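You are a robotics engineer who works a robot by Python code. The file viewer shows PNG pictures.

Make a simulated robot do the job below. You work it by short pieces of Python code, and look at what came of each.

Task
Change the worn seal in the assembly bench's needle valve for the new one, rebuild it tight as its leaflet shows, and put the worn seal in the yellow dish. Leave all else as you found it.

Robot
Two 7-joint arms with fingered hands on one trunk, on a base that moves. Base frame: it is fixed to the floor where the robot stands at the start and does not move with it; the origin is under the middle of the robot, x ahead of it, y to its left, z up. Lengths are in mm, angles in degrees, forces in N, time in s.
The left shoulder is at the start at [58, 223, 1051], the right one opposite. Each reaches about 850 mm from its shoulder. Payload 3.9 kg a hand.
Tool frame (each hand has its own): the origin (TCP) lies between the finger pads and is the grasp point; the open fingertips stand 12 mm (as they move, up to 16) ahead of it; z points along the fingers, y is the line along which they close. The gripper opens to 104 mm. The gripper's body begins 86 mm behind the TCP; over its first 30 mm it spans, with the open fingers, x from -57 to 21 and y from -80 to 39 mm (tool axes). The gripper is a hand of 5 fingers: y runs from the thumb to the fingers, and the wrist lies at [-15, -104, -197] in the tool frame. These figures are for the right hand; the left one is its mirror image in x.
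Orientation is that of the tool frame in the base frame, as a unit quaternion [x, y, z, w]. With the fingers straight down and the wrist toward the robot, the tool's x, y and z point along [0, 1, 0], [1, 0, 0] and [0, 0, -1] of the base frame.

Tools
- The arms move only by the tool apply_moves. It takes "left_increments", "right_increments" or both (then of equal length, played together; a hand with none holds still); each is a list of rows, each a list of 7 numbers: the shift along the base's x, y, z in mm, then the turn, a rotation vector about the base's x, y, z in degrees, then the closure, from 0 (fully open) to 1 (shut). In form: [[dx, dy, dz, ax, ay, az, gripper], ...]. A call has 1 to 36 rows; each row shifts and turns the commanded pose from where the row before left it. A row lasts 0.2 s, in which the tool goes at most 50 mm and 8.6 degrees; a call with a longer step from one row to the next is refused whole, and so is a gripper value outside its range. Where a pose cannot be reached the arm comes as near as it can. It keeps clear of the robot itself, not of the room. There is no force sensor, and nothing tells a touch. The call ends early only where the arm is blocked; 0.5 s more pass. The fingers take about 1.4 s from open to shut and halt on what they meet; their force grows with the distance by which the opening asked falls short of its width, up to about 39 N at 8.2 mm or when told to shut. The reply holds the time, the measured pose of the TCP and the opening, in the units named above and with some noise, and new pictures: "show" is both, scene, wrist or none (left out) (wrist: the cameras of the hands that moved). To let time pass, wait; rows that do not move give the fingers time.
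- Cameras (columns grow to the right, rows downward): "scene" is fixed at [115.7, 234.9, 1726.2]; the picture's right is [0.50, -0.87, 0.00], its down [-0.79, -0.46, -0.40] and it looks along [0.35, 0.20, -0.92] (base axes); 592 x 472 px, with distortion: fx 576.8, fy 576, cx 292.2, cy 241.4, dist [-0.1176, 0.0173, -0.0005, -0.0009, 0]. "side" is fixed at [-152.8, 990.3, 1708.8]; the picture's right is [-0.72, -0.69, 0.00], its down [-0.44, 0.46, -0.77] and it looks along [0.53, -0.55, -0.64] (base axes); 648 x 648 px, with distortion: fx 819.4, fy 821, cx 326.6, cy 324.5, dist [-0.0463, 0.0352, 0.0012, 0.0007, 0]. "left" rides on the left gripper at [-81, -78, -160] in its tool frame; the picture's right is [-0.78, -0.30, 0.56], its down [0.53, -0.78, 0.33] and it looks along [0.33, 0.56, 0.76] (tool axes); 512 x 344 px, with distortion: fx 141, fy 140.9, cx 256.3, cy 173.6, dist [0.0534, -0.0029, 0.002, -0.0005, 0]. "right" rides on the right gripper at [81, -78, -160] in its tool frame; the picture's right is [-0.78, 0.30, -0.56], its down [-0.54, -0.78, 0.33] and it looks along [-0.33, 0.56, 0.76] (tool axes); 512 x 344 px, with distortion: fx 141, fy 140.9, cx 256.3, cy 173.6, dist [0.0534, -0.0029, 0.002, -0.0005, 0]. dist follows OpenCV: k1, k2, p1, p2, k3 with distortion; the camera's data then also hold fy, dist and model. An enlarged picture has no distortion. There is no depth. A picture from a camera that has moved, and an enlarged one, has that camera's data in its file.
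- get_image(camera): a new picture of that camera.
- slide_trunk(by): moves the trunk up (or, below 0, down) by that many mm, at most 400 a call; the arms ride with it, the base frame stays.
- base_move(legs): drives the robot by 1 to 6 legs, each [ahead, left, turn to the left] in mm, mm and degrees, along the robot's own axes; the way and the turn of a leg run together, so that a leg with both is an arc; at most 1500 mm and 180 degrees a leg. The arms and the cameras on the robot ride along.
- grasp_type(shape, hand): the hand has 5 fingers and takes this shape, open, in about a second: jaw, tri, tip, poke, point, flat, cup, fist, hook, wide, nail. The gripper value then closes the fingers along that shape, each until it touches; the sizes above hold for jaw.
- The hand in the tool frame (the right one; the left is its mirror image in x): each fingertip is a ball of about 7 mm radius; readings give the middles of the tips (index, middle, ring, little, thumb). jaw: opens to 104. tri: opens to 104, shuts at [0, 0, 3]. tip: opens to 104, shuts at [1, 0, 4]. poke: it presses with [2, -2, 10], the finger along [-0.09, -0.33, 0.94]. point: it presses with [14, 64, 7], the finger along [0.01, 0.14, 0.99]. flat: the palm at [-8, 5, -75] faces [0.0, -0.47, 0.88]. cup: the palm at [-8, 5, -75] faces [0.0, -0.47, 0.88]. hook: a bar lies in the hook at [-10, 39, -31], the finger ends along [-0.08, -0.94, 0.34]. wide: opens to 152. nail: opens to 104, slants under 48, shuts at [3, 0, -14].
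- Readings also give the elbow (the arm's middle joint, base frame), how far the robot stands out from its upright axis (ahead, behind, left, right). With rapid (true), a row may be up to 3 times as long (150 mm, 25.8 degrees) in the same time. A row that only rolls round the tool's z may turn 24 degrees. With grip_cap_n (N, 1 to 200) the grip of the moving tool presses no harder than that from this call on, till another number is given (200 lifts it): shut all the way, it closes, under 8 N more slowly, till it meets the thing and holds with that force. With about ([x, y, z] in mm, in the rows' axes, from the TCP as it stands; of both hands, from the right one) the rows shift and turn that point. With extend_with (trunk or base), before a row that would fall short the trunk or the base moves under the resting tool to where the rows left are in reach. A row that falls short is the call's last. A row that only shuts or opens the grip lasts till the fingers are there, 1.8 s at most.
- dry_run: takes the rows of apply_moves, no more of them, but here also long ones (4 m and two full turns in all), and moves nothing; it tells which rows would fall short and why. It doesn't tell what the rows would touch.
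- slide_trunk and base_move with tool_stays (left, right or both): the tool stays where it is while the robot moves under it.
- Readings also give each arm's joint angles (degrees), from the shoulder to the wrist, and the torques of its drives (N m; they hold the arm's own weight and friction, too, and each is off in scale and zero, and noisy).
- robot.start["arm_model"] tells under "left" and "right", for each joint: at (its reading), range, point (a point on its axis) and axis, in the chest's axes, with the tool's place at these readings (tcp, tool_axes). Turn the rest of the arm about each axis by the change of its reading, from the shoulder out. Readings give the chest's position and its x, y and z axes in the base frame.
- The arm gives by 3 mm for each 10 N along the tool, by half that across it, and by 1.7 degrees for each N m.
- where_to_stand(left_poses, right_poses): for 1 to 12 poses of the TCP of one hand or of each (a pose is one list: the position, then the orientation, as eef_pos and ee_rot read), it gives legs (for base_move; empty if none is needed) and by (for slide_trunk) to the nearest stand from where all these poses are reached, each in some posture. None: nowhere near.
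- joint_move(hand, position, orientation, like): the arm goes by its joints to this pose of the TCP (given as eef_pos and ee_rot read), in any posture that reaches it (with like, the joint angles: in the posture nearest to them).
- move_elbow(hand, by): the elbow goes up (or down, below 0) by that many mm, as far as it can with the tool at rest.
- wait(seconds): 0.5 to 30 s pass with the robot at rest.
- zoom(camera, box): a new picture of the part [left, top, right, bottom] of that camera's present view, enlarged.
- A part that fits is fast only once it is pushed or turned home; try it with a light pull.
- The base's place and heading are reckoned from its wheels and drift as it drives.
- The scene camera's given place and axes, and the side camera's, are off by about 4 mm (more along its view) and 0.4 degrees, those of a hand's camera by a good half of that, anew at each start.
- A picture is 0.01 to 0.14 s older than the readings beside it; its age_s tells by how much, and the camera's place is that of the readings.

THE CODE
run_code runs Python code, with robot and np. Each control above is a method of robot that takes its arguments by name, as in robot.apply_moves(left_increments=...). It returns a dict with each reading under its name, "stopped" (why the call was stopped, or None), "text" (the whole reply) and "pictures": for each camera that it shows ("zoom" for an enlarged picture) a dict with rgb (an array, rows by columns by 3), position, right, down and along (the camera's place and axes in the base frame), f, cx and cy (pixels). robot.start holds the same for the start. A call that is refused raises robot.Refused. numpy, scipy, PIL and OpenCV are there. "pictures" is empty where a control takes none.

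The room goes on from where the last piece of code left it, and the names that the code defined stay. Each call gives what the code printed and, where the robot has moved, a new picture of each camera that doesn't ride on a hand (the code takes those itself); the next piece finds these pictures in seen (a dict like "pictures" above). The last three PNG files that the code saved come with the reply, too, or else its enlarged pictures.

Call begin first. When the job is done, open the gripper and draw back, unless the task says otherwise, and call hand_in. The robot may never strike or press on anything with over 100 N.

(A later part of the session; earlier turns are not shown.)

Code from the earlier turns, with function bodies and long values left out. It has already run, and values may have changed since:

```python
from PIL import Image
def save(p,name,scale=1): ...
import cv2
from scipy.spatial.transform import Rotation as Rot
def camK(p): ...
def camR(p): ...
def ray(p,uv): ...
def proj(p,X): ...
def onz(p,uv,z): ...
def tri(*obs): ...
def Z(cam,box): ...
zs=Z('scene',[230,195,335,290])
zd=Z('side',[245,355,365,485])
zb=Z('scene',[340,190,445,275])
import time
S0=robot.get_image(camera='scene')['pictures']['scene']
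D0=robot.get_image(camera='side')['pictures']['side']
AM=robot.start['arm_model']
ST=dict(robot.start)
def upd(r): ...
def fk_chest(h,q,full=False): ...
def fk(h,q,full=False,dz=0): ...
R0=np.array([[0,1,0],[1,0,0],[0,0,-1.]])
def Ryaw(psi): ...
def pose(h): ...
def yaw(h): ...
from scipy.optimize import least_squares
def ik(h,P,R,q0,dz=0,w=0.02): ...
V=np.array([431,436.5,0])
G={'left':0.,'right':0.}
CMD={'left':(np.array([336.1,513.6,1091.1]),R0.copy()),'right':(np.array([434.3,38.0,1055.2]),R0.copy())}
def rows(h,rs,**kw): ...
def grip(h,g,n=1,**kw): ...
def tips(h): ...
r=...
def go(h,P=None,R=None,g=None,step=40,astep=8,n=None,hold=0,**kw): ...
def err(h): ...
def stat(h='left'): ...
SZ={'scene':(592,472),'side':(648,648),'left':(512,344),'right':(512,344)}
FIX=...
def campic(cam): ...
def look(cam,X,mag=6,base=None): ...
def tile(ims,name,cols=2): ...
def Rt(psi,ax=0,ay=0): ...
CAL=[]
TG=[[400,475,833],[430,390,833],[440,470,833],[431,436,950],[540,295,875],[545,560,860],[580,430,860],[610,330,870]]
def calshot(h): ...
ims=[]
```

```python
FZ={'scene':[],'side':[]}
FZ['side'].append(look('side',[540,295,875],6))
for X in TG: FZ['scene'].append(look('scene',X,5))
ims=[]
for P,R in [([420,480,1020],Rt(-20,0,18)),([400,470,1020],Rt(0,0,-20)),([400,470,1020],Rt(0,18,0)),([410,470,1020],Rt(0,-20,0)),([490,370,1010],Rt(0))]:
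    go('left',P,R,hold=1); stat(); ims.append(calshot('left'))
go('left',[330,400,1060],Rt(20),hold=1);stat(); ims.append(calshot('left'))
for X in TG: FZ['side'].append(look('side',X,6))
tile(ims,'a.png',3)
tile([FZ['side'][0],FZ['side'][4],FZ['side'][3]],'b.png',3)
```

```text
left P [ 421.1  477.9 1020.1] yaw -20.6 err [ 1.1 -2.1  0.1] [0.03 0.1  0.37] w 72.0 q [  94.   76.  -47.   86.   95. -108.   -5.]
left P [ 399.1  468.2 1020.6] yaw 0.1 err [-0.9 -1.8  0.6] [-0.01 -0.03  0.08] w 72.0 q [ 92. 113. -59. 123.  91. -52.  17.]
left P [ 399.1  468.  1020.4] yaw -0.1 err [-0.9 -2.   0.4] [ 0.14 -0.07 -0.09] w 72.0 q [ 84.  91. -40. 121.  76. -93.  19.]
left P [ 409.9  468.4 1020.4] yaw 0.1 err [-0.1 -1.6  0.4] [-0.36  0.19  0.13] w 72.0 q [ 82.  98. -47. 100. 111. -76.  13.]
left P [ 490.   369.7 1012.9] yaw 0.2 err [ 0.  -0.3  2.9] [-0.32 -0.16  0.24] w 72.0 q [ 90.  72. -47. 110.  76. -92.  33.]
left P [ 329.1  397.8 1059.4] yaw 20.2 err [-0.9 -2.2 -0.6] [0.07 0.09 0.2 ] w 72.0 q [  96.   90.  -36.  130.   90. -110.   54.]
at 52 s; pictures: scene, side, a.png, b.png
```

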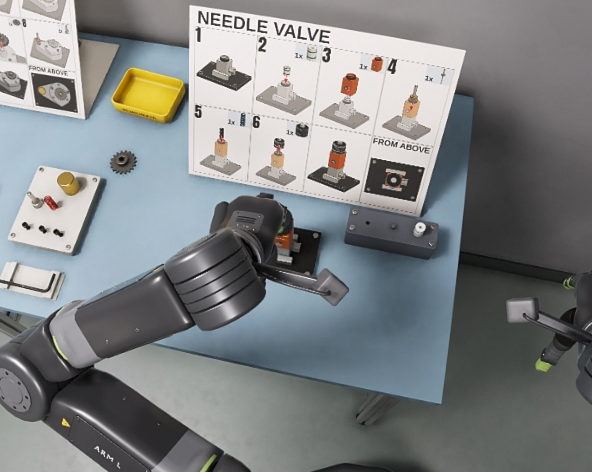

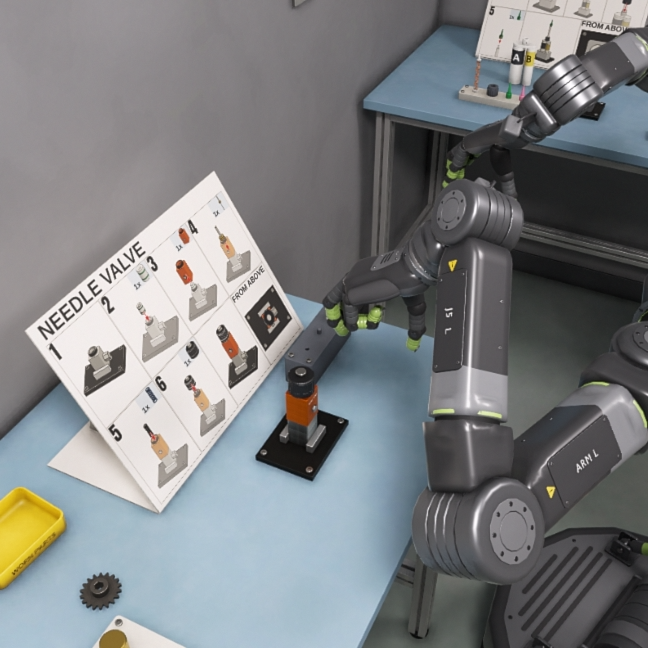

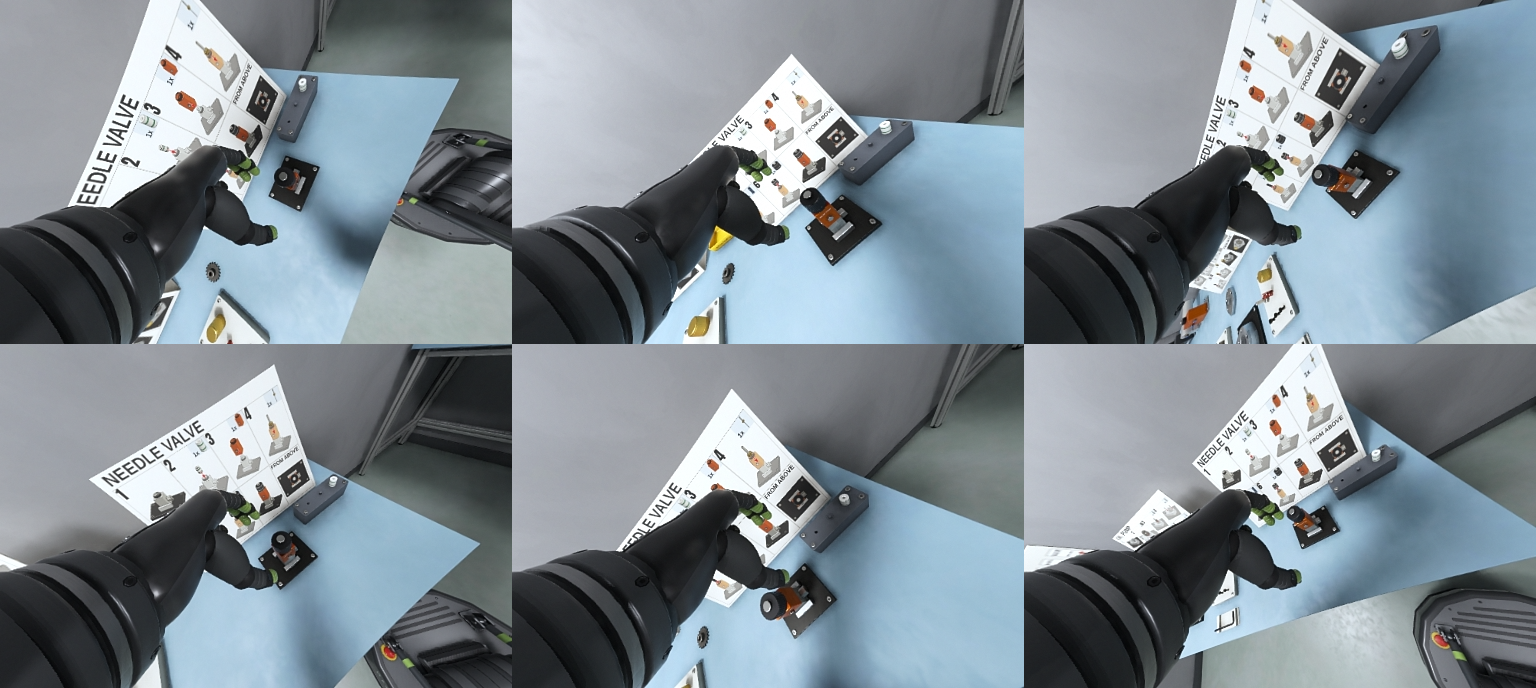

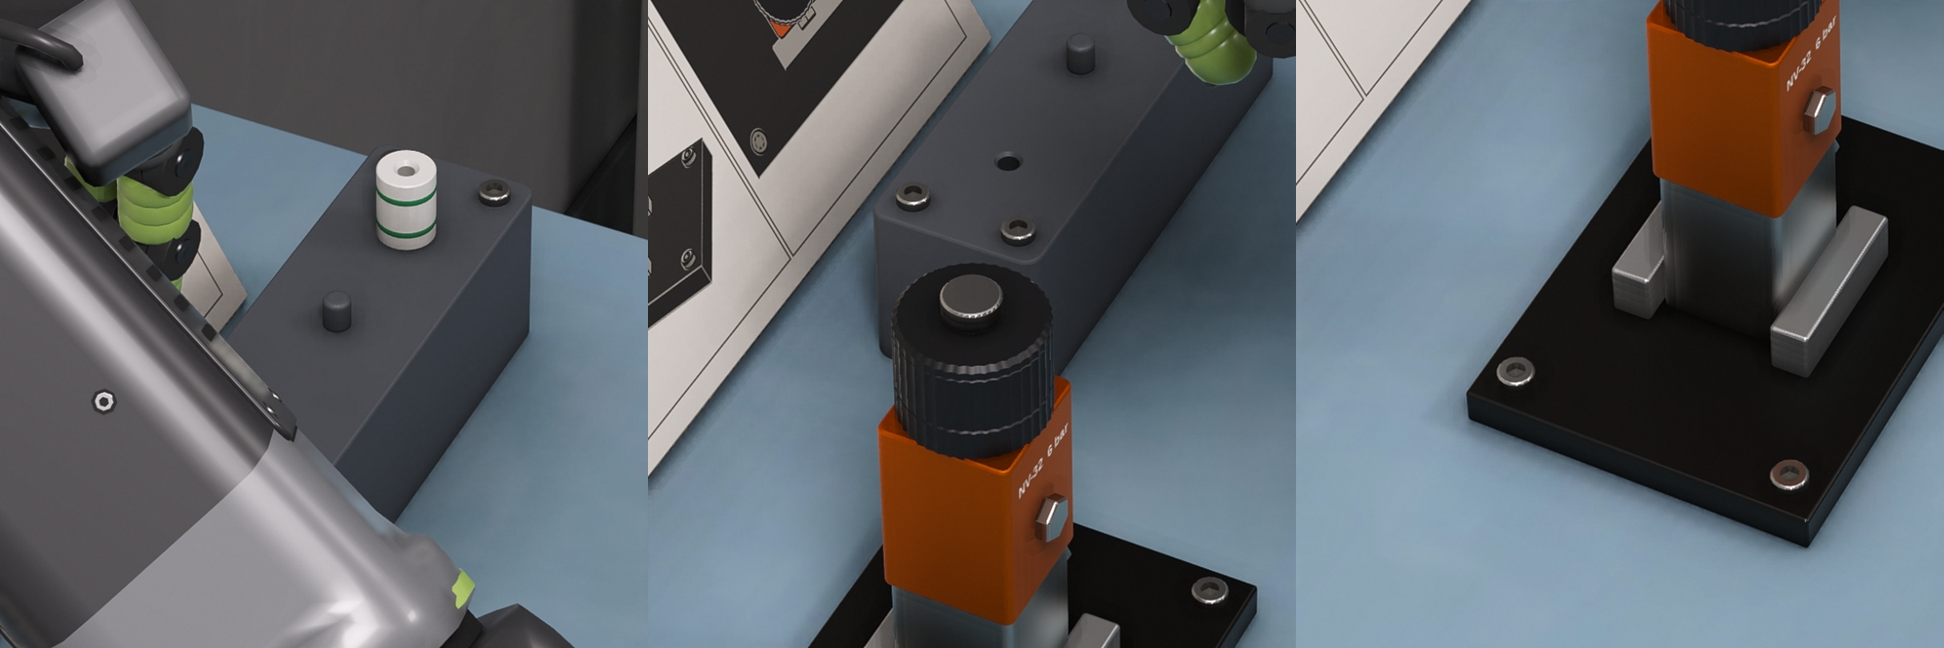

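```python
CORR={c:np.zeros(6) for c in SZ}   # camera-frame shift (mm), rotation (deg)
def cor(p,cam=None,c=None):
    cam=cam or p['cam']; c=CORR[cam] if c is None else c
    R=camR(p); q=dict(p)
    q['position']=np.array(p['position'])+R.T@c[:3]
    R2=Rot.from_rotvec(c[3:],degrees=True).as_matrix()@R
    q['right'],q['down'],q['along']=R2; return q
def rect(p,X,e1,e2,rad,res=0.2):
    n=int(round(rad/res)); a=np.arange(-n,n+1)*res; A,B=np.meshgrid(a,a)
    pts=np.array(X)+A.reshape(-1,1)*e1+B.reshape(-1,1)*e2
    Y=(pts-p['position'])@camR(p).T
    uv=(Y[:,:2]/Y[:,2:]*p['f']+[p['cx'],p['cy']]).astype(np.float32).reshape(2*n+1,2*n+1,2)
    H,W=p['rgb'].shape[:2]
    ok=uv[...,0].min()>0 and uv[...,1].min()>0 and uv[...,0].max()<W-1 and uv[...,1].max()<H-1
    return cv2.remap(p['rgb'],uv[...,0],uv[...,1],cv2.INTER_LINEAR),ok
ex,ey,ez=np.eye(3)
FT=[]
def addf(p,uv,z,rad,name): FT.append(dict(X=onz(p,uv,z),e1=ex,e2=ey,rad=rad,name=name,ref=p))
zs['cam']='scene';zb['cam']='scene'
addf(zs,(286,105),959.4,9,'btn')
for nm,uv in [('pFL',(121,335)),('pBL',(171,145)),('pFR',(419,396)),('pBR',(461,201))]: addf(zs,uv,833,5.5,nm)
for nm,uv in [('bFL',(68,209)),('bBL',(85,120)),('bFR',(513,296)),('bBR',(524,204))]: addf(zb,uv,874,5,nm)
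addf(zb,(154,184),871.5,5,'hole'); addf(zb,(451,207),895,6,'seal')
A_,B_,C_=np.array([620.47,705.72,1081.4]),np.array([744.39,307.25,1086.7]),np.array([476.5,658.3,820])
ln=np.cross(B_-A_,C_-A_);ln/=np.linalg.norm(ln); l1=(B_-A_)/np.linalg.norm(B_-A_); l2=np.cross(ln,l1)
def onplane(p,uv,X0,n):
    o,v=ray(p,uv); return o+v*((X0-o)@n)/(v@n)
for z in FZ['scene'][5:]:
    g=cv2.cvtColor(z['rgb'],cv2.COLOR_RGB2GRAY)
    for c in cv2.goodFeaturesToTrack(g,25,0.1,45)[:,0]:
        X=onplane(z,c,A_,ln)
        if X[2]>835 and 10<(X-A_)@l1<400 and all(np.linalg.norm(X-f['X'])>12 for f in FT): FT.append(dict(X=X,e1=l1,e2=l2,rad=9,name='L',ref=z))
VIEWS=[dict(cam='scene',zs=FZ['scene']+[zs,zb]),dict(cam='side',zs=FZ['side'])]+CAL
for v in VIEWS:
    for z in v['zs']: z['cam']=v['cam']
def gray(im): return cv2.GaussianBlur(cv2.cvtColor(im,cv2.COLOR_RGB2GRAY).astype(np.float32),(0,0),1.5)
def match(sr):
    OBS=[]
    for i,f in enumerate(FT):
        T,ok=rect(cor(f['ref']),f['X'],f['e1'],f['e2'],f['rad'])
        if not ok: continue
        T=gray(T)
        for j,v in enumerate(VIEWS):
            best=None
            for z in v['zs']:
                zc=cor(z)
                if not rect(zc,f['X'],f['e1'],f['e2'],f['rad']+3,f['rad']+3)[1]: continue
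                I,_=rect(zc,f['X'],f['e1'],f['e2'],f['rad']+sr)
                M=cv2.matchTemplate(gray(I),T,cv2.TM_CCOEFF_NORMED); _,m,_,(a,b)=cv2.minMaxLoc(M)
                if m>(0.85 if f['name']=='L' else 0.7) and 0<a<M.shape[1]-1 and 0<b<M.shape[0]-1 and (best is None or m>best[0]):
                    X=f['X']+(a-M.shape[1]//2)*0.2*f['e1']+(b-M.shape[0]//2)*0.2*f['e2']
                    best=(m,z,proj(zc,X)[0])
            if best: OBS.append((i,j,best[1],best[2]))
    return OBS
def ba(OBS):
    cams=list(SZ); n=len(FT); nv=len(VIEWS)
    fi=np.array([o[0] for o in OBS]); vi=np.array([o[1] for o in OBS]); ci=np.array([cams.index(o[2]['cam']) for o in OBS])
    Rs=np.array([camR(o[2]) for o in OBS]); Ps=np.array([o[2]['position'] for o in OBS])
    ns=np.array([(o[3]-[o[2]['cx'],o[2]['cy']])/o[2]['f'] for o in OBS])
    X0=np.array([f['X'] for f in FT]); hand=(ci>=2)[:,None]
    def res(x):
        c=x[:24].reshape(4,6); dv=x[24:24+6*nv].reshape(nv,6); X=x[24+6*nv:].reshape(n,3)
        cc=c[ci]+dv[vi]*hand
        Y=np.einsum('nij,nj->ni',Rs,X[fi]-Ps)-cc[:,:3]
        Y=Rot.from_rotvec(cc[:,3:],degrees=True).apply(Y)
        e=(Y[:,:2]/Y[:,2:]-ns)*Y[:,2:]
        return e,c,dv,X
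    def f(x):
        e,c,dv,X=res(x); e=e/0.2; e=e/(1+(e**2).sum(1,keepdims=True)/4)**0.25
        return np.r_[e.ravel(),(c/np.array([[5,5,8,.4,.4,.4]]*2+[[2.5,2.5,4,.25,.25,.25]]*2)).ravel(),(dv/[.2,.2,.2,.05,.05,.05]).ravel(),(X-X0).ravel()/30]
    s=least_squares(f,np.r_[np.array([CORR[c] for c in cams]).ravel(),np.zeros(6*nv),X0.ravel()],max_nfev=40)
    e,c,dv,X=res(s.x)
    for k,cn in enumerate(cams): CORR[cn]=c[k].copy()
    for k,ft in enumerate(FT): ft['X']=X[k].copy()
    print('n',len(OBS),'med err',np.median(np.linalg.norm(e,axis=1)),'p90',np.percentile(np.linalg.norm(e,axis=1),90)); print(c); return dv,e
t=time.time()
OBS=match(8); dv,e=ba(OBS); OBS=match(3); dv,e=ba(OBS); print(dv, time.time()-t)
for i,f in enumerate(FT[:11]): print(f['name'],f['X'],sum(o[0]==i for o in OBS))
print([sum(o[1]==j for o in OBS) for j in range(len(VIEWS))])
```

```text
n 325 med err 0.07809626605777935 p90 0.16133911086874927
[[ 1.42  0.09 -5.14  0.3   0.16  0.22]
 [ 3.18  2.15  4.05  0.05  0.09 -0.13]
 [ 2.1   0.62  2.92  0.56  0.16  0.03]
 [ 0.    0.   -0.    0.    0.    0.  ]]
n 324 med err 0.0810622340276921 p90 0.16944906725812325
[[ 1.32  0.1  -5.01  0.3   0.15  0.23]
 [ 3.06  1.32  3.75  0.09  0.08 -0.11]
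 [ 2.15  0.65  2.82  0.56  0.18  0.04]
 [ 0.    0.   -0.    0.   -0.    0.  ]]
[[ 0.   -0.   -0.    0.    0.    0.  ]
 [-0.   -0.   -0.    0.   -0.    0.  ]
 [-0.27  0.36 -0.04  0.09  0.07 -0.04]
 [-0.11  0.19  0.2  -0.01  0.06 -0.11]
 [ 0.07  0.1   0.42  0.06 -0.04 -0.  ]
 [-0.1  -0.02 -0.18 -0.02  0.03 -0.06]
 [ 0.14  0.28 -0.19  0.07 -0.05 -0.02]
 [-0.   -0.34 -0.02 -0.09  0.01  0.07]
 [ 0.02 -0.37 -0.11 -0.06  0.01  0.01]
 [-0.25 -0.05  0.26 -0.02  0.15  0.04]
 [ 0.28  0.12 -0.42  0.07 -0.1   0.  ]
 [ 0.22 -0.27  0.08 -0.08 -0.14  0.11]] 20.01945185661316
btn [428.25 436.4  956.08] 12
pFL [377.94 473.82 829.81] 12
pBL [446.08 496.12 829.92] 11
pFR [409.31 376.76 829.8 ] 12
pBR [478.13 399.32 829.83] 9
bFL [504.49 347.02 869.88] 9
bBL [533.16 356.32 869.67] 10
bFR [545.71 221.34 869.28] 8
bBR [574.29 230.93 869.29] 3
hole [526.27 329.09 866.72] 12
seal [552.59 248.88 888.79] 10
[44, 25, 27, 23, 26, 11, 28, 29, 28, 28, 26, 29]
at 52 s; pictures: none, as the robot has not moved
```

```python
def L(cam,X,mag=6):
    b=cor(campic(cam),cam); return cor(look(cam,X,mag,b))
def circ(X,r,ax=ez,n=48):
    ax=np.array(ax,float)/np.linalg.norm(ax); a=np.cross(ax,[0.3,0.9,0.1]);a/=np.linalg.norm(a);b=np.cross(ax,a)
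    t=np.linspace(0,2*np.pi,n+1); return np.array(X)+r*(np.outer(np.cos(t),a)+np.outer(np.sin(t),b))
def sq(X,h,ang):
    t=np.radians(ang+45+90*np.arange(5)); return np.array(X)+h*2**.5*np.c_[np.cos(t),np.sin(t),0*t]
def draw(p,curves=(),s=1,gam=1,crop=None,out=None,dots=True):
    im=p['rgb']; x0=y0=0
    if crop is not None:
        X,half=crop; u,v=proj(p,X)[0]; hp=half*p['f']/((np.array(X)-p['position'])@p['along'])
        out=out or 600; s=out/(2*hp); x0,y0=u-hp,v-hp
        im=cv2.warpAffine(im,np.array([[s,0,-s*x0],[0,s,-s*y0]]),(out,out),flags=cv2.INTER_CUBIC)
    elif s!=1: im=cv2.warpAffine(im,np.array([[s,0,0],[0,s,0.]]),(int(im.shape[1]*s),int(im.shape[0]*s)),flags=cv2.INTER_CUBIC)
    im=(255*(im/255.)**gam).astype(np.uint8).copy()
    q=dict(p); q['f']=p['f']*s; q['cx']=(p['cx']-x0)*s; q['cy']=(p['cy']-y0)*s
    if 'fy' in p:q['fy']=p['fy']*s
    cols=[(255,0,0),(0,255,0),(255,255,0),(0,255,255),(255,0,255),(255,140,0)]
    for k,c in enumerate(curves):
        uv=proj(q,c)
        if len(uv)>10 and dots:
            for a in uv: cv2.circle(im,tuple(int(x) for x in np.round(a*16)),14,cols[k%6],-1,cv2.LINE_AA,4)
        elif len(uv)==1: cv2.drawMarker(im,tuple(int(x) for x in np.round(uv[0])),cols[k%6],cv2.MARKER_CROSS,9,1)
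        else: cv2.polylines(im,[np.round(uv*16).astype(np.int32)],False,cols[k%6],1,cv2.LINE_AA,4)
    q['rgb']=im; return q
def tipw(h='left',idx=(0,1,4)):
    P,R=pose(h); return [P+R@tips(h)[i] for i in idx]
def tipc(p,h='left',idx=(0,1,4)): return [circ(t,7,t-p['position'],24) for t in tipw(h,idx)]
V=np.array([428.1,436.4,0]); ANG=18.0
def Vz(z): return V+[0,0,z]
mod=[circ(Vz(956),6.5),circ(Vz(950),17),circ(Vz(922),17),sq(Vz(921),17,ANG),sq(Vz(871),17,ANG),sq(Vz(827),16,ANG)]
a=draw(L('side',Vz(895),5),mod,1.4,0.7); b=draw(cor(zs),mod,1.4,0.7)
tile([a,b],'a.png')
P=pose('left')[0]; p1=L('side',P); p2=L('left',P,4)
tile([draw(p1,tipc(p1)),draw(p2,tipc(p2),1.5,0.7)],'b.png')
```

```text
at 52 s; pictures: a.png, b.png
```

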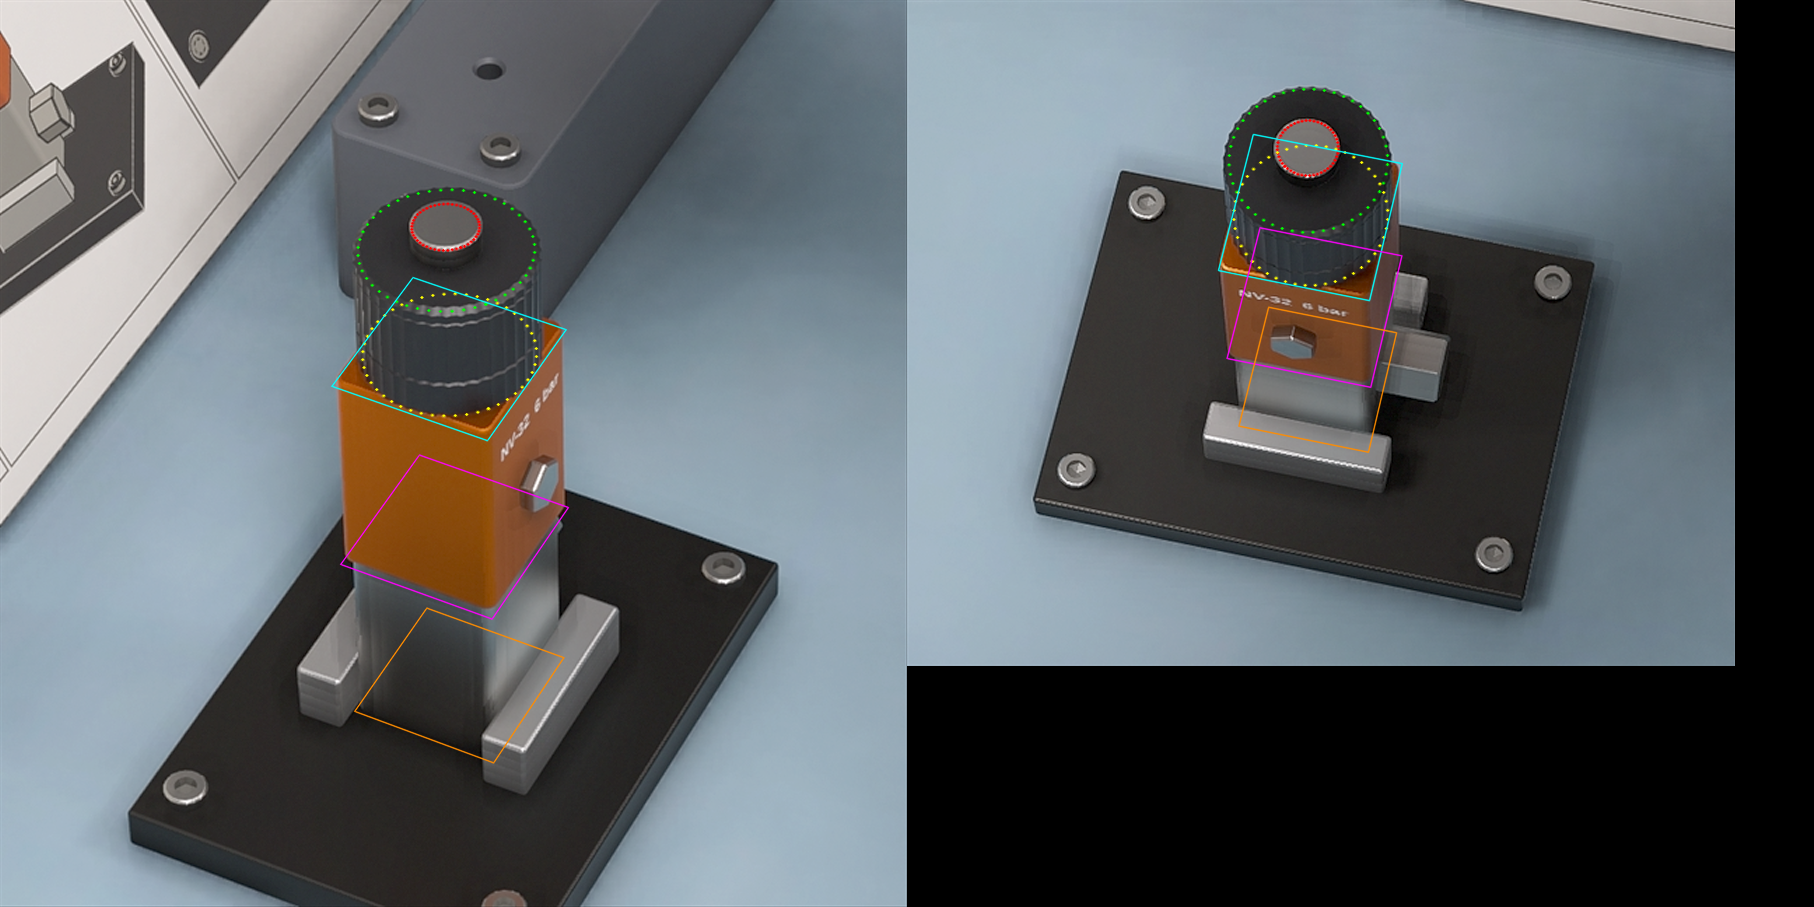

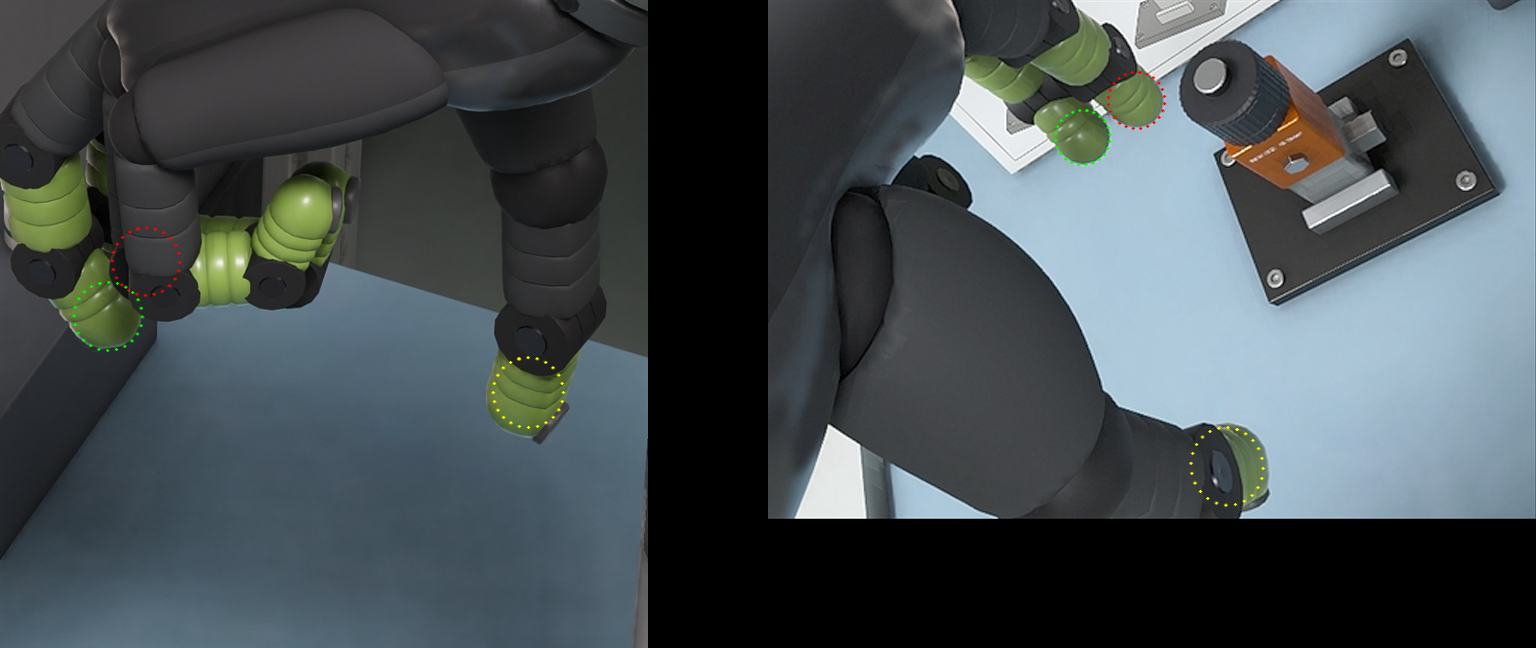

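```python
def meas(h='left',n=3):
    Ps=[];Rs=[]
    for i in range(n):
        r=rows(h,[[0,0,0,0,0,0,G[h]]]); P,R=pose(h); Ps.append(P);Rs.append(R)
    return np.mean(Ps,0),Rot.from_matrix(Rs).mean().as_matrix()
go('left',Vz(1020),0,hold=1); go('left',Vz(985),0,hold=1); stat()
for psi in [-20,-40,-55,-40,-20,0,20,40,55,40,20,0,-20,-40,-55]:
    r=go('left',Vz(985),psi); print(psi,end=' '); stat()
print(r['text'])
for i in range(4):
    r=grip('left',0.3); stat()
```

```text
left P [428.1 434.6 986.5] yaw 0.3 err [ 0.  -1.8  1.5] [-0.16 -0.16  0.32] w 72.1 q [ 82.  92. -47. 115.  86. -79.  24.]
-20 left P [427.7 433.7 986. ] yaw -19.8 err [-0.4 -2.7  1. ] [-0.06 -0.32  0.21] w 72.1 q [ 81.  92. -47. 109. 100. -76.  -1.]
-40 left P [428.2 435.7 985.3] yaw -39.8 err [ 0.1 -0.7  0.3] [-0.26  0.01  0.16] w 72.1 q [ 81.  88. -46. 100. 111. -81. -25.]
-55 left P [427.9 435.1 987.1] yaw -54.8 err [-0.2 -1.3  2.1] [-0.25  0.04  0.17] w 72.1 q [ 81.  84. -45.  93. 115. -89. -40.]
-40 left P [428.6 434.7 986.6] yaw -39.8 err [ 0.5 -1.7  1.6] [-0.26  0.01  0.16] w 72.1 q [ 80.  88. -45. 100. 110. -81. -25.]
-20 left P [428.9 434.9 986.6] yaw -20.0 err [ 0.8 -1.5  1.6] [-0.12 -0.23  0.05] w 72.1 q [ 78.  92. -45. 108. 100. -76.  -2.]
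0 left P [428.9 434.8 986.3] yaw 0.3 err [ 0.8 -1.6  1.3] [0.   0.   0.32] w 72.1 q [ 78.  92. -43. 115.  86. -79.  24.]
20 left P [428.5 435.2 986.6] yaw 20.3 err [ 0.4 -1.2  1.6] [-0.13 -0.19  0.27] w 72.1 q [ 78.  88. -41. 120.  74. -90.  48.]
40 left P [426.8 434.5 986.9] yaw 40.2 err [-1.3 -1.9  1.9] [-0.2  -0.16  0.2 ] w 72.1 q [  80.   80.  -41.  121.   65. -107.   68.]
55 left P [427.  434.2 985.6] yaw 55.4 err [-1.1 -2.2  0.6] [-0.14 -0.07  0.45] w 72.1 q [  94.   77.  -58.  120.   62. -115.   83.]
40 left P [427.6 434.4 986.3] yaw 40.2 err [-0.5 -2.   1.3] [ 0.01 -0.26  0.2 ] w 72.1 q [  92.   82.  -56.  121.   66. -104.   69.]
20 left P [427.4 434.8 986.5] yaw 20.4 err [-0.7 -1.6  1.5] [ 0.35 -0.1   0.36] w 72.1 q [ 90.  88. -54. 120.  74. -89.  48.]
0 left P [427.9 435.5 987.1] yaw 0.2 err [-0.2 -0.9  2.1] [-0.08 -0.24  0.24] w 72.1 q [ 90.  92. -54. 115.  86. -79.  24.]
-20 left P [427.6 435.7 986.7] yaw -20.0 err [-0.5 -0.7  1.7] [-0.03 -0.16  0.05] w 72.1 q [ 89.  92. -54. 108. 100. -76.  -2.]
-40 left P [426.9 434.5 984.7] yaw -39.9 err [-1.2 -1.9 -0.3] [-0.2   0.16  0.05] w 72.1 q [ 88.  89. -54. 100. 111. -81. -25.]
-55 left P [427.3 434.5 984.8] yaw -54.8 err [-0.8 -1.9 -0.2] [-0.26 -0.32  0.17] w 72.1 q [ 88.  85. -54.  94. 116. -87. -41.]
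clock: 69.6
left_eef_pos: [427.3, 434.5, 984.8]
left_ee_rot: [0.953, 0.302, 0.002, 0.003]
left_grip_width: 72.1
left_shape: tri
left_fingertips: [[-8.9, 42.2, 3.8], [9.4, 43.0, 4.8], [25.1, -7.1, -54.5], [36.4, -7.8, -62.5], [-0.1, -44.4, 2.6]]
left_joint angles: [88.0, 84.9, -53.9, 93.6, 116.5, -87.4, -41.1]
left_joint torques: [8.3, 1.96, 6.39, -0.36, 0.51, 0.46, -0.03]
left_elbow: [104.9, 547.0, 1059.0]
right_eef_pos: [435.7, 36.6, 1054.7]
right_ee_rot: [0.707, 0.708, -0.002, 0.0]
right_grip_width: 103.4
right_shape: jaw
right_fingertips: [[7.0, 57.7, 2.4], [-11.2, 59.2, 3.8], [-27.8, 59.2, 0.3], [-43.5, 57.2, -18.7], [0.1, -59.0, 1.7]]
right_joint angles: [129.0, 13.6, -83.5, 105.0, -95.6, 96.4, -89.4]
right_joint torques: [13.85, 0.42, 5.47, -2.58, -0.55, 0.03, 0.0]
right_elbow: [335.9, -278.2, 1217.7]
left joints allow a turn about the tool's z of: [50.0, -110.0]
trunk travel left (down, up): [-176.0, 215.0]
robot x, y, heading: [1.2, 0.6, -0.1]
stands out: [511.0, 423.0, 610.0, 334.0]
chest position: [17.6, 2.6, 1060.7]
chest axes: [[0.9867, -0.0003, -0.1623], [0.0, 1.0, -0.0022], [0.1623, 0.0022, 0.9867]]
left P [427.3 434.5 985.1] yaw -54.8 err [-0.8 -1.9  0.1] [-0.26 -0.32  0.17] w 72.1 q [ 88.  85. -54.  94. 116. -87. -41.]
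left P [427.  435.2 985.8] yaw -54.8 err [-1.1 -1.2  0.8] [-0.29 -0.21  0.17] w 72.1 q [ 88.  85. -54.  94. 116. -87. -41.]
left P [426.9 435.2 985.8] yaw -54.8 err [-1.2 -1.2  0.8] [-0.29 -0.21  0.17] w 72.1 q [ 88.  85. -54.  94. 116. -87. -41.]
left P [426.9 435.3 985.8] yaw -54.8 err [-1.2 -1.1  0.8] [-0.29 -0.21  0.17] w 72.1 q [ 88.  85. -54.  94. 116. -87. -41.]
at 71 s; pictures: scene, side
```

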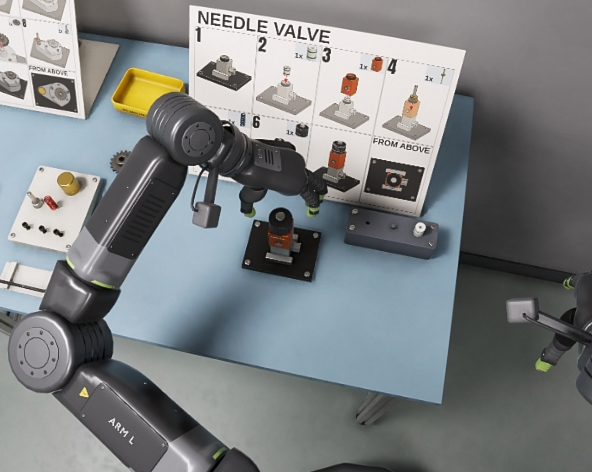

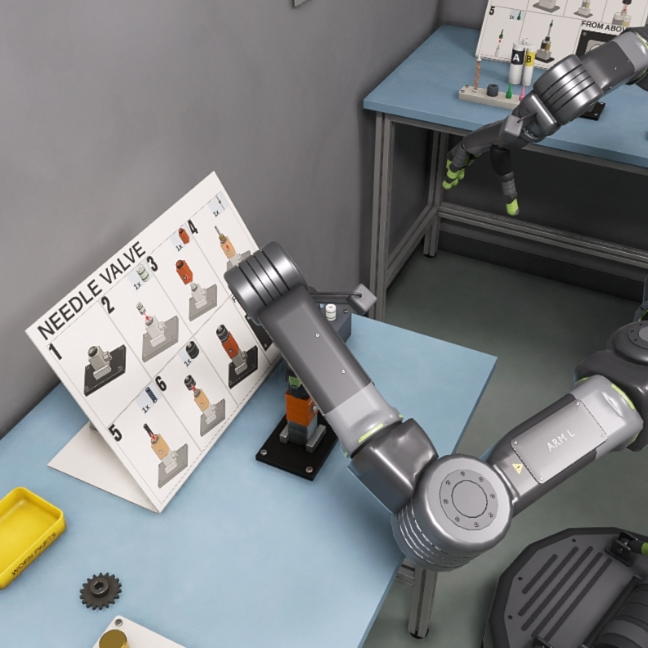

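```python
CMD['left']=(CMD['left'][0]+[-0.2,-1.6,1.2],Rot.from_rotvec([-0.12,-0.1,0.2],degrees=True).as_matrix()@CMD['left'][1])
def path(h,poses,g=None,hold=0,**kw):
    g=G[h] if g is None else g
    P0,Rc=CMD[h]; rs=[]
    for P,R in poses:
        rs.append([*(P-P0),*Rot.from_matrix(R@Rc.T).as_rotvec(degrees=True),g]); P0,Rc=P,R
    rs+=[[0,0,0,0,0,0,g]]*hold
    for i in range(0,len(rs),36):
        r=rows(h,rs[i:i+36],**kw)
        if r['stopped']:
            CMD[h]=pose(h); print(r['text'][:500]); return r
    CMD[h]=(np.array(P0),Rc); return r
def at(X,psi,off=(0,0,0)):
    R=Ryaw(psi) if np.isscalar(psi) else psi
    return np.array(X,float)-R@np.array(off,float),R
def cyaw(h='left'):
    R=CMD[h][1]; return np.degrees(np.arctan2(R[1,1],R[0,1]))
def turn(dpsi,dz=0,h='left',C=None,astep=6,**kw):
    C=V if C is None else C
    P0,Rc=CMD[h]; n=int(np.ceil(abs(dpsi)/astep)); ps=[]
    for k in range(1,n+1):
        Q=Rot.from_euler('z',dpsi*k/n,degrees=True).as_matrix()
        ps.append((Q@(P0-C)+C+[0,0,dz*k/n],Q@Rc))
    return path(h,ps,**kw)
def gw(w): return float(np.clip(1-w/103.,0,1))
def views(X,half=45,cams=('left','side','scene'),curves=(),name='a.png',out=560,gam=0.75,tipsq=False):
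    ps=[]
    for c in cams:
        b=cor(campic(c),c); d=(np.array(X)-b['position'])@b['along']; hp=half*b['f']/d
        mag=float(np.clip(SZ[c][1]/(2*hp),1.2,6))
        p=cor(look(c,X,mag,b))
        ps.append(draw(p,list(curves)+(tipc(p) if tipsq else []),gam=gam,crop=(X,half),out=out))
    tile(ps,name,len(ps) if len(ps)<4 else 2); return ps
go('left',*at(Vz(941),-50,(0,0.9,0)),step=10,hold=2); stat()
views(Vz(930),name='a.png',cams=('left','scene'))
grip('left',gw(42),2); grip('left',1,3,grip_cap_n=200); stat(); print(tips('left'))
views(Vz(930),name='b.png',cams=('left','scene'));
```

```text
left P [427.6 437.3 941. ] yaw -50.2 err [0.08 0.21 0.  ] [-0.29  0.14 -0.23] w 72.1 q [ 82.  89. -57.  98. 116. -77. -41.]
left P [428.4 438.6 941.8] yaw -49.8 err [0.88 1.51 0.8 ] [-0.11 -0.04  0.24] w 20.9 q [ 82.  89. -57.  98. 116. -77. -40.]
[[-11.3  20.9   3.4]
 [  4.6  21.7   3.5]
 [ 25.   -7.2 -63.2]
 [ 36.1  -7.  -69.2]
 [ -1.3 -20.    3. ]]
at 76 s; pictures: scene, side, a.png, b.png
```

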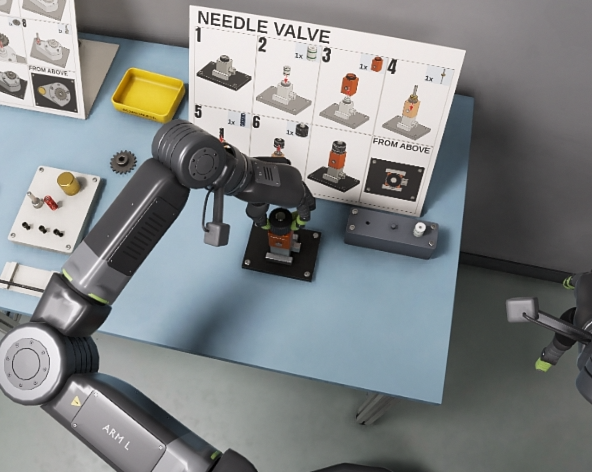

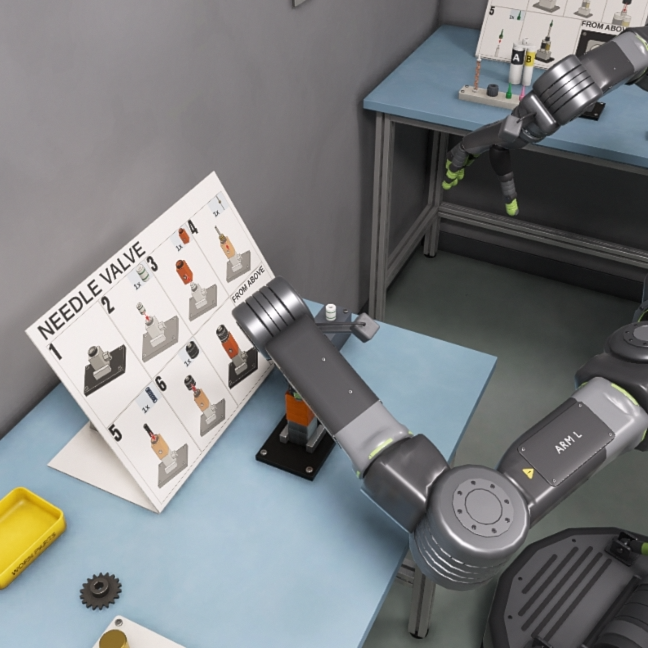

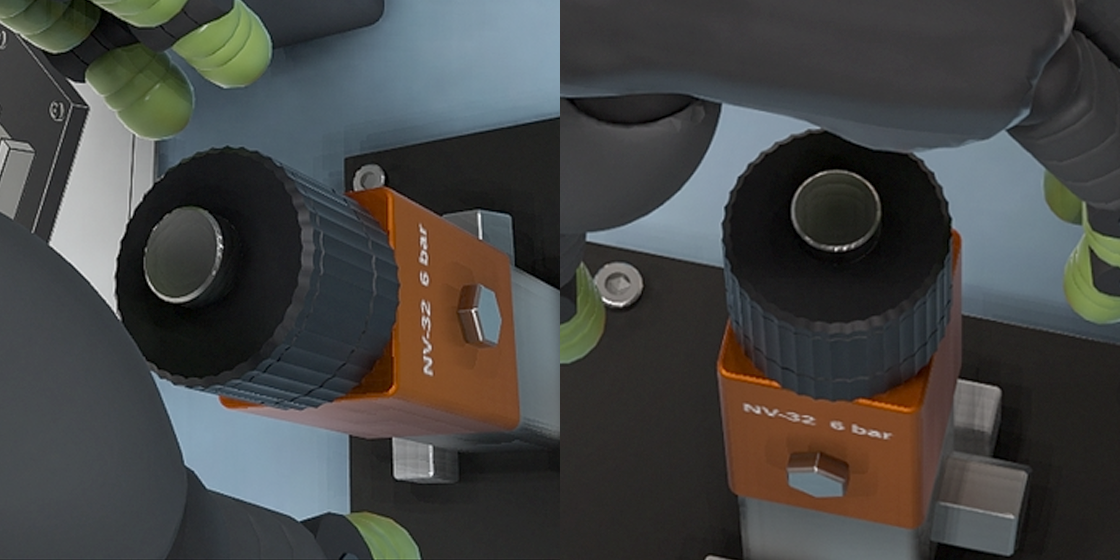

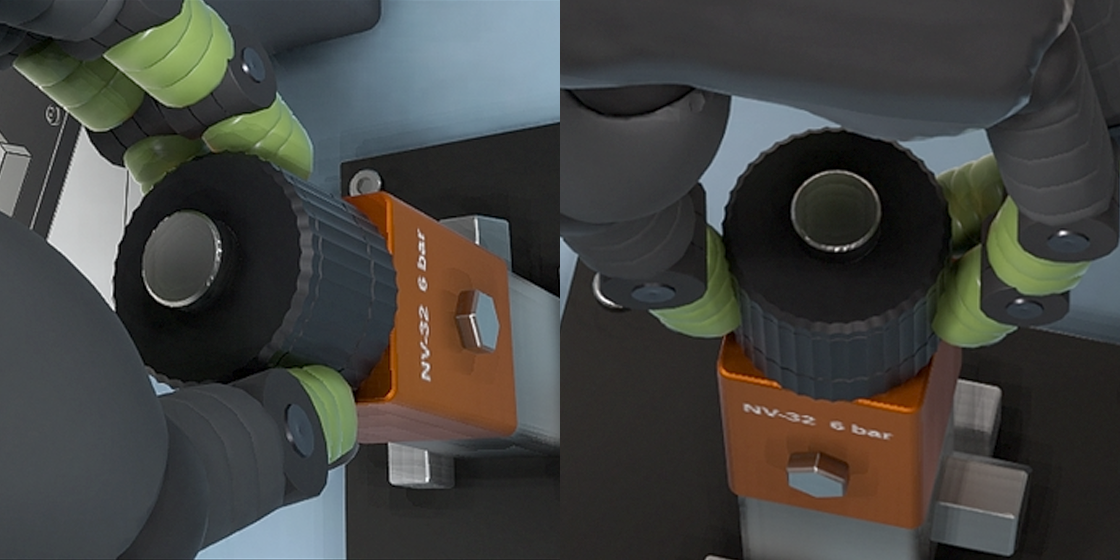

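```python
turn(25,astep=4,hold=1); stat(); print(tips('left')[[0,1,4]],ST['left_joint torques'])
views(Vz(930),name='a.png',cams=('left','scene'));
```

```text
left P [427.7 440.2 941.7] yaw -24.7 err [0.42 3.42 0.7 ] [ 0.09 -0.35  0.35] w 21.1 q [ 80.  95. -56. 109. 102. -66. -10.]
[[ -9.7  21.8   4.6]
 [ 11.3  17.5   2.9]
 [ -9.8 -18.    1.9]] [5.59, 3.34, 6.86, 1.14, 1.24, 0.54, 0.21]
at 78 s; pictures: scene, side, a.png
```

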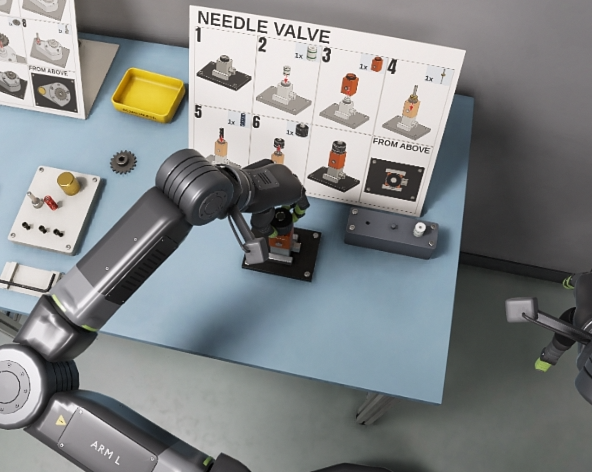

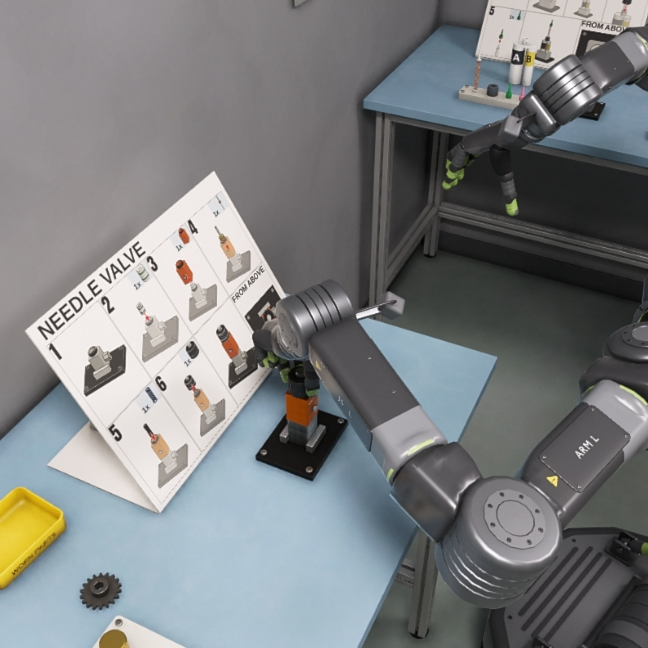

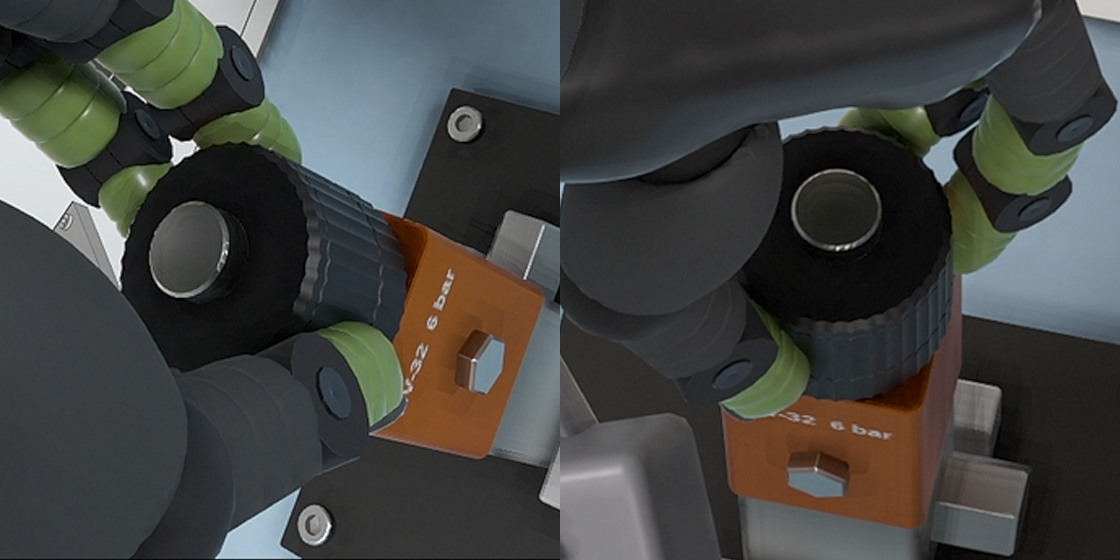

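```python
def finger(h='left'): print('  tips',tips(h)[[0,1,4]].tolist(),'tq',ST[h+'_joint torques'])
def btn(cam='scene',z0=957):
    # height of the cap's button, from its picture
    p=L(cam,Vz(z0)); return p
grip('left',gw(56),2); finger()
go('left',*at(Vz(941),-50,(0,0.9,0)),hold=1); stat()
grip('left',gw(42),1); grip('left',1,3,grip_cap_n=14); stat(); finger()
views(Vz(930),name='a.png',cams=('left','scene'),curves=[circ(Vz(956.1),6.5),circ(Vz(922),17.5)])
for k in range(3):
    turn(30,astep=5,hold=1); stat(); finger()
views(Vz(930),name='b.png',cams=('left','side'),curves=[circ(Vz(956.1),6.5),circ(Vz(922),17.5)]);
```

```text
tips [[-8.9, 34.8, 3.4], [9.4, 35.9, 4.7], [-0.3, -36.9, 3.3]] tq [5.99, 3.82, 6.6, -0.66, 0.1, 0.76, -0.09]
left P [426.4 436.4 941.3] yaw -50.3 err [-1.12 -0.69  0.3 ] [ 0.04 -0.11 -0.27] w 57.7 q [ 80.  89. -55.  98. 116. -77. -41.]
left P [426.8 436.3 940.8] yaw -50.1 err [-0.72 -0.79 -0.2 ] [ 0.04 -0.11 -0.12] w 31.1 q [ 80.  89. -55.  98. 116. -77. -41.]
  tips [[-9.1, 21.8, 3.8], [9.5, 20.8, 2.2], [0.4, -21.4, 2.4]] tq [7.28, 5.31, 6.96, -0.35, 0.36, 0.35, -0.09]
left P [426.1 435.9 941.1] yaw -20.1 err [-1.15 -0.81  0.1 ] [-0.25 -0.04 -0.11] w 28.7 q [ 78.  96. -54. 111. 100. -66.  -4.]
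  tips [[-9.1, 21.8, 3.8], [9.0, 21.0, 4.7], [-0.7, -20.6, 3.0]] tq [5.35, 3.98, 6.01, -0.61, 0.3, 0.16, -0.09]
left P [427.2 436.5 940.9] yaw 10.0 err [-0.01  0.26 -0.1 ] [-0.24 -0.1  -0.02] w 29.7 q [ 76.  95. -51. 121.  77. -73.  39.]
  tips [[-8.4, 21.2, 4.4], [8.9, 21.1, 3.1], [-0.9, -21.7, 1.8]] tq [5.06, 3.91, 5.57, -0.47, 0.06, 0.36, -0.08]
left P [426.8 436.4 941. ] yaw 39.9 err [-0.61  0.58  0.  ] [ 0.26  0.01 -0.05] w 29.6 q [ 76.  85. -48. 124.  62. -98.  72.]
  tips [[-10.1, 21.1, 4.7], [8.4, 21.1, 4.7], [-1.0, -21.3, 1.7]] tq [6.59, 3.58, 5.39, -0.61, -0.51, 0.05, -0.14]
at 90 s; pictures: scene, side, a.png, b.png
```

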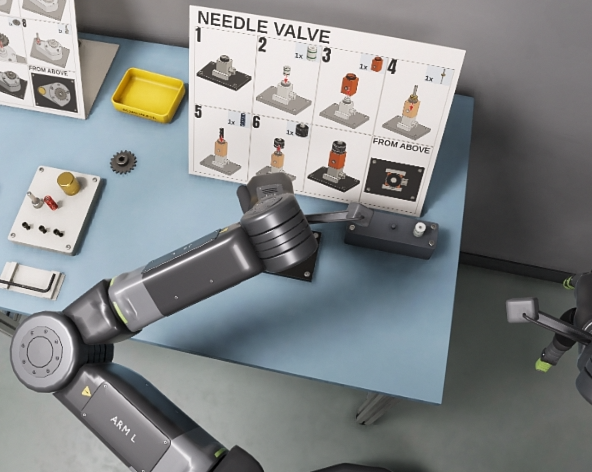

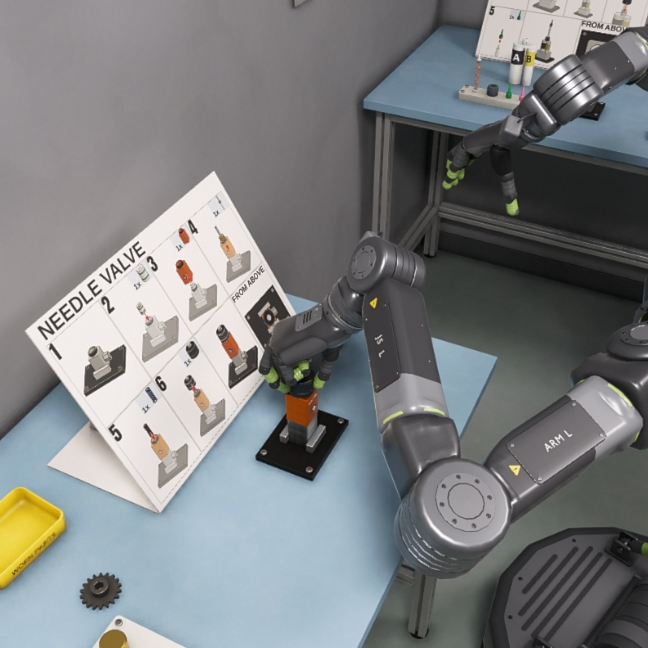

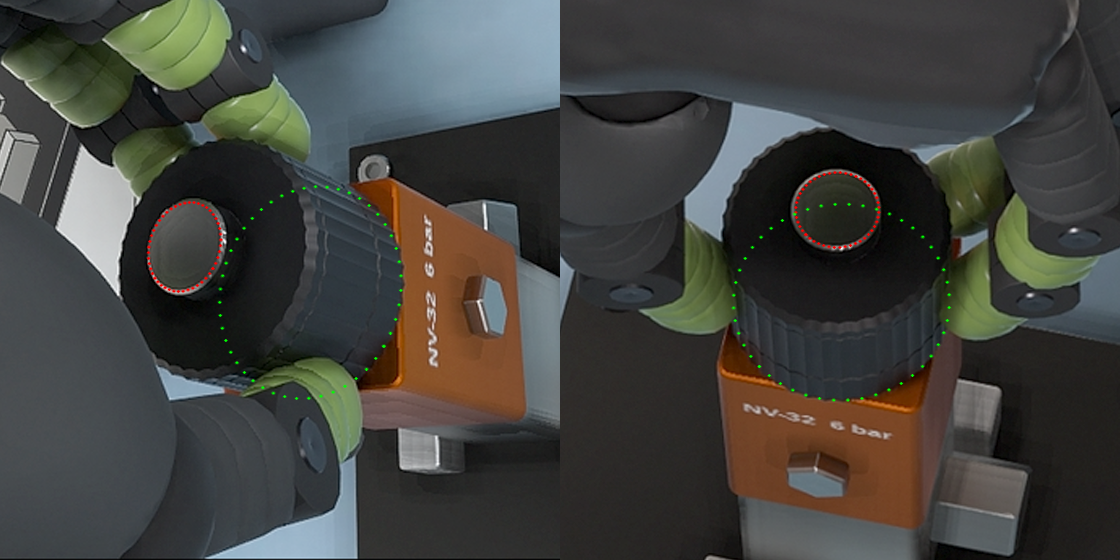

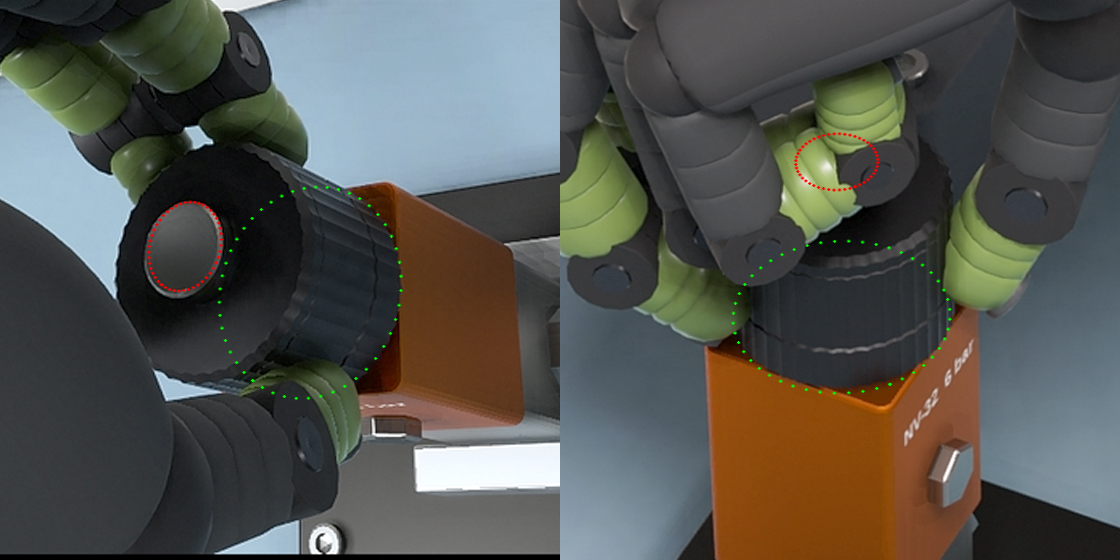

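```python
def pull(dz=3,name='a.png',zc=922,cur=None):
    P=CMD['left'][0].copy()
    go('left',P+[0,0,dz],n=3,hold=2); print('pull',end=' '); stat(); finger()
    views(Vz(zc+5),half=35,name=name,cams=('left','side'),curves=cur or [circ(Vz(956.1),6.5),circ(Vz(922),17.5)])
    return P
P=pull(3,'a.png'); go('left',P,n=2,hold=1)
```

```text
pull left P [428.4 436.1 942.2] yaw 39.9 err [ 0.99  0.28 -1.8 ] [ 0.2   0.16 -0.05] w 29.7 q [ 76.  85. -48. 124.  62. -98.  72.]
  tips [[-8.9, 21.3, 4.0], [8.4, 21.1, 4.7], [-1.0, -21.3, 1.7]] tq [8.16, 5.14, 7.45, -0.27, -1.15, 0.35, 0.0]
at 93 s; pictures: scene, side, a.png
```

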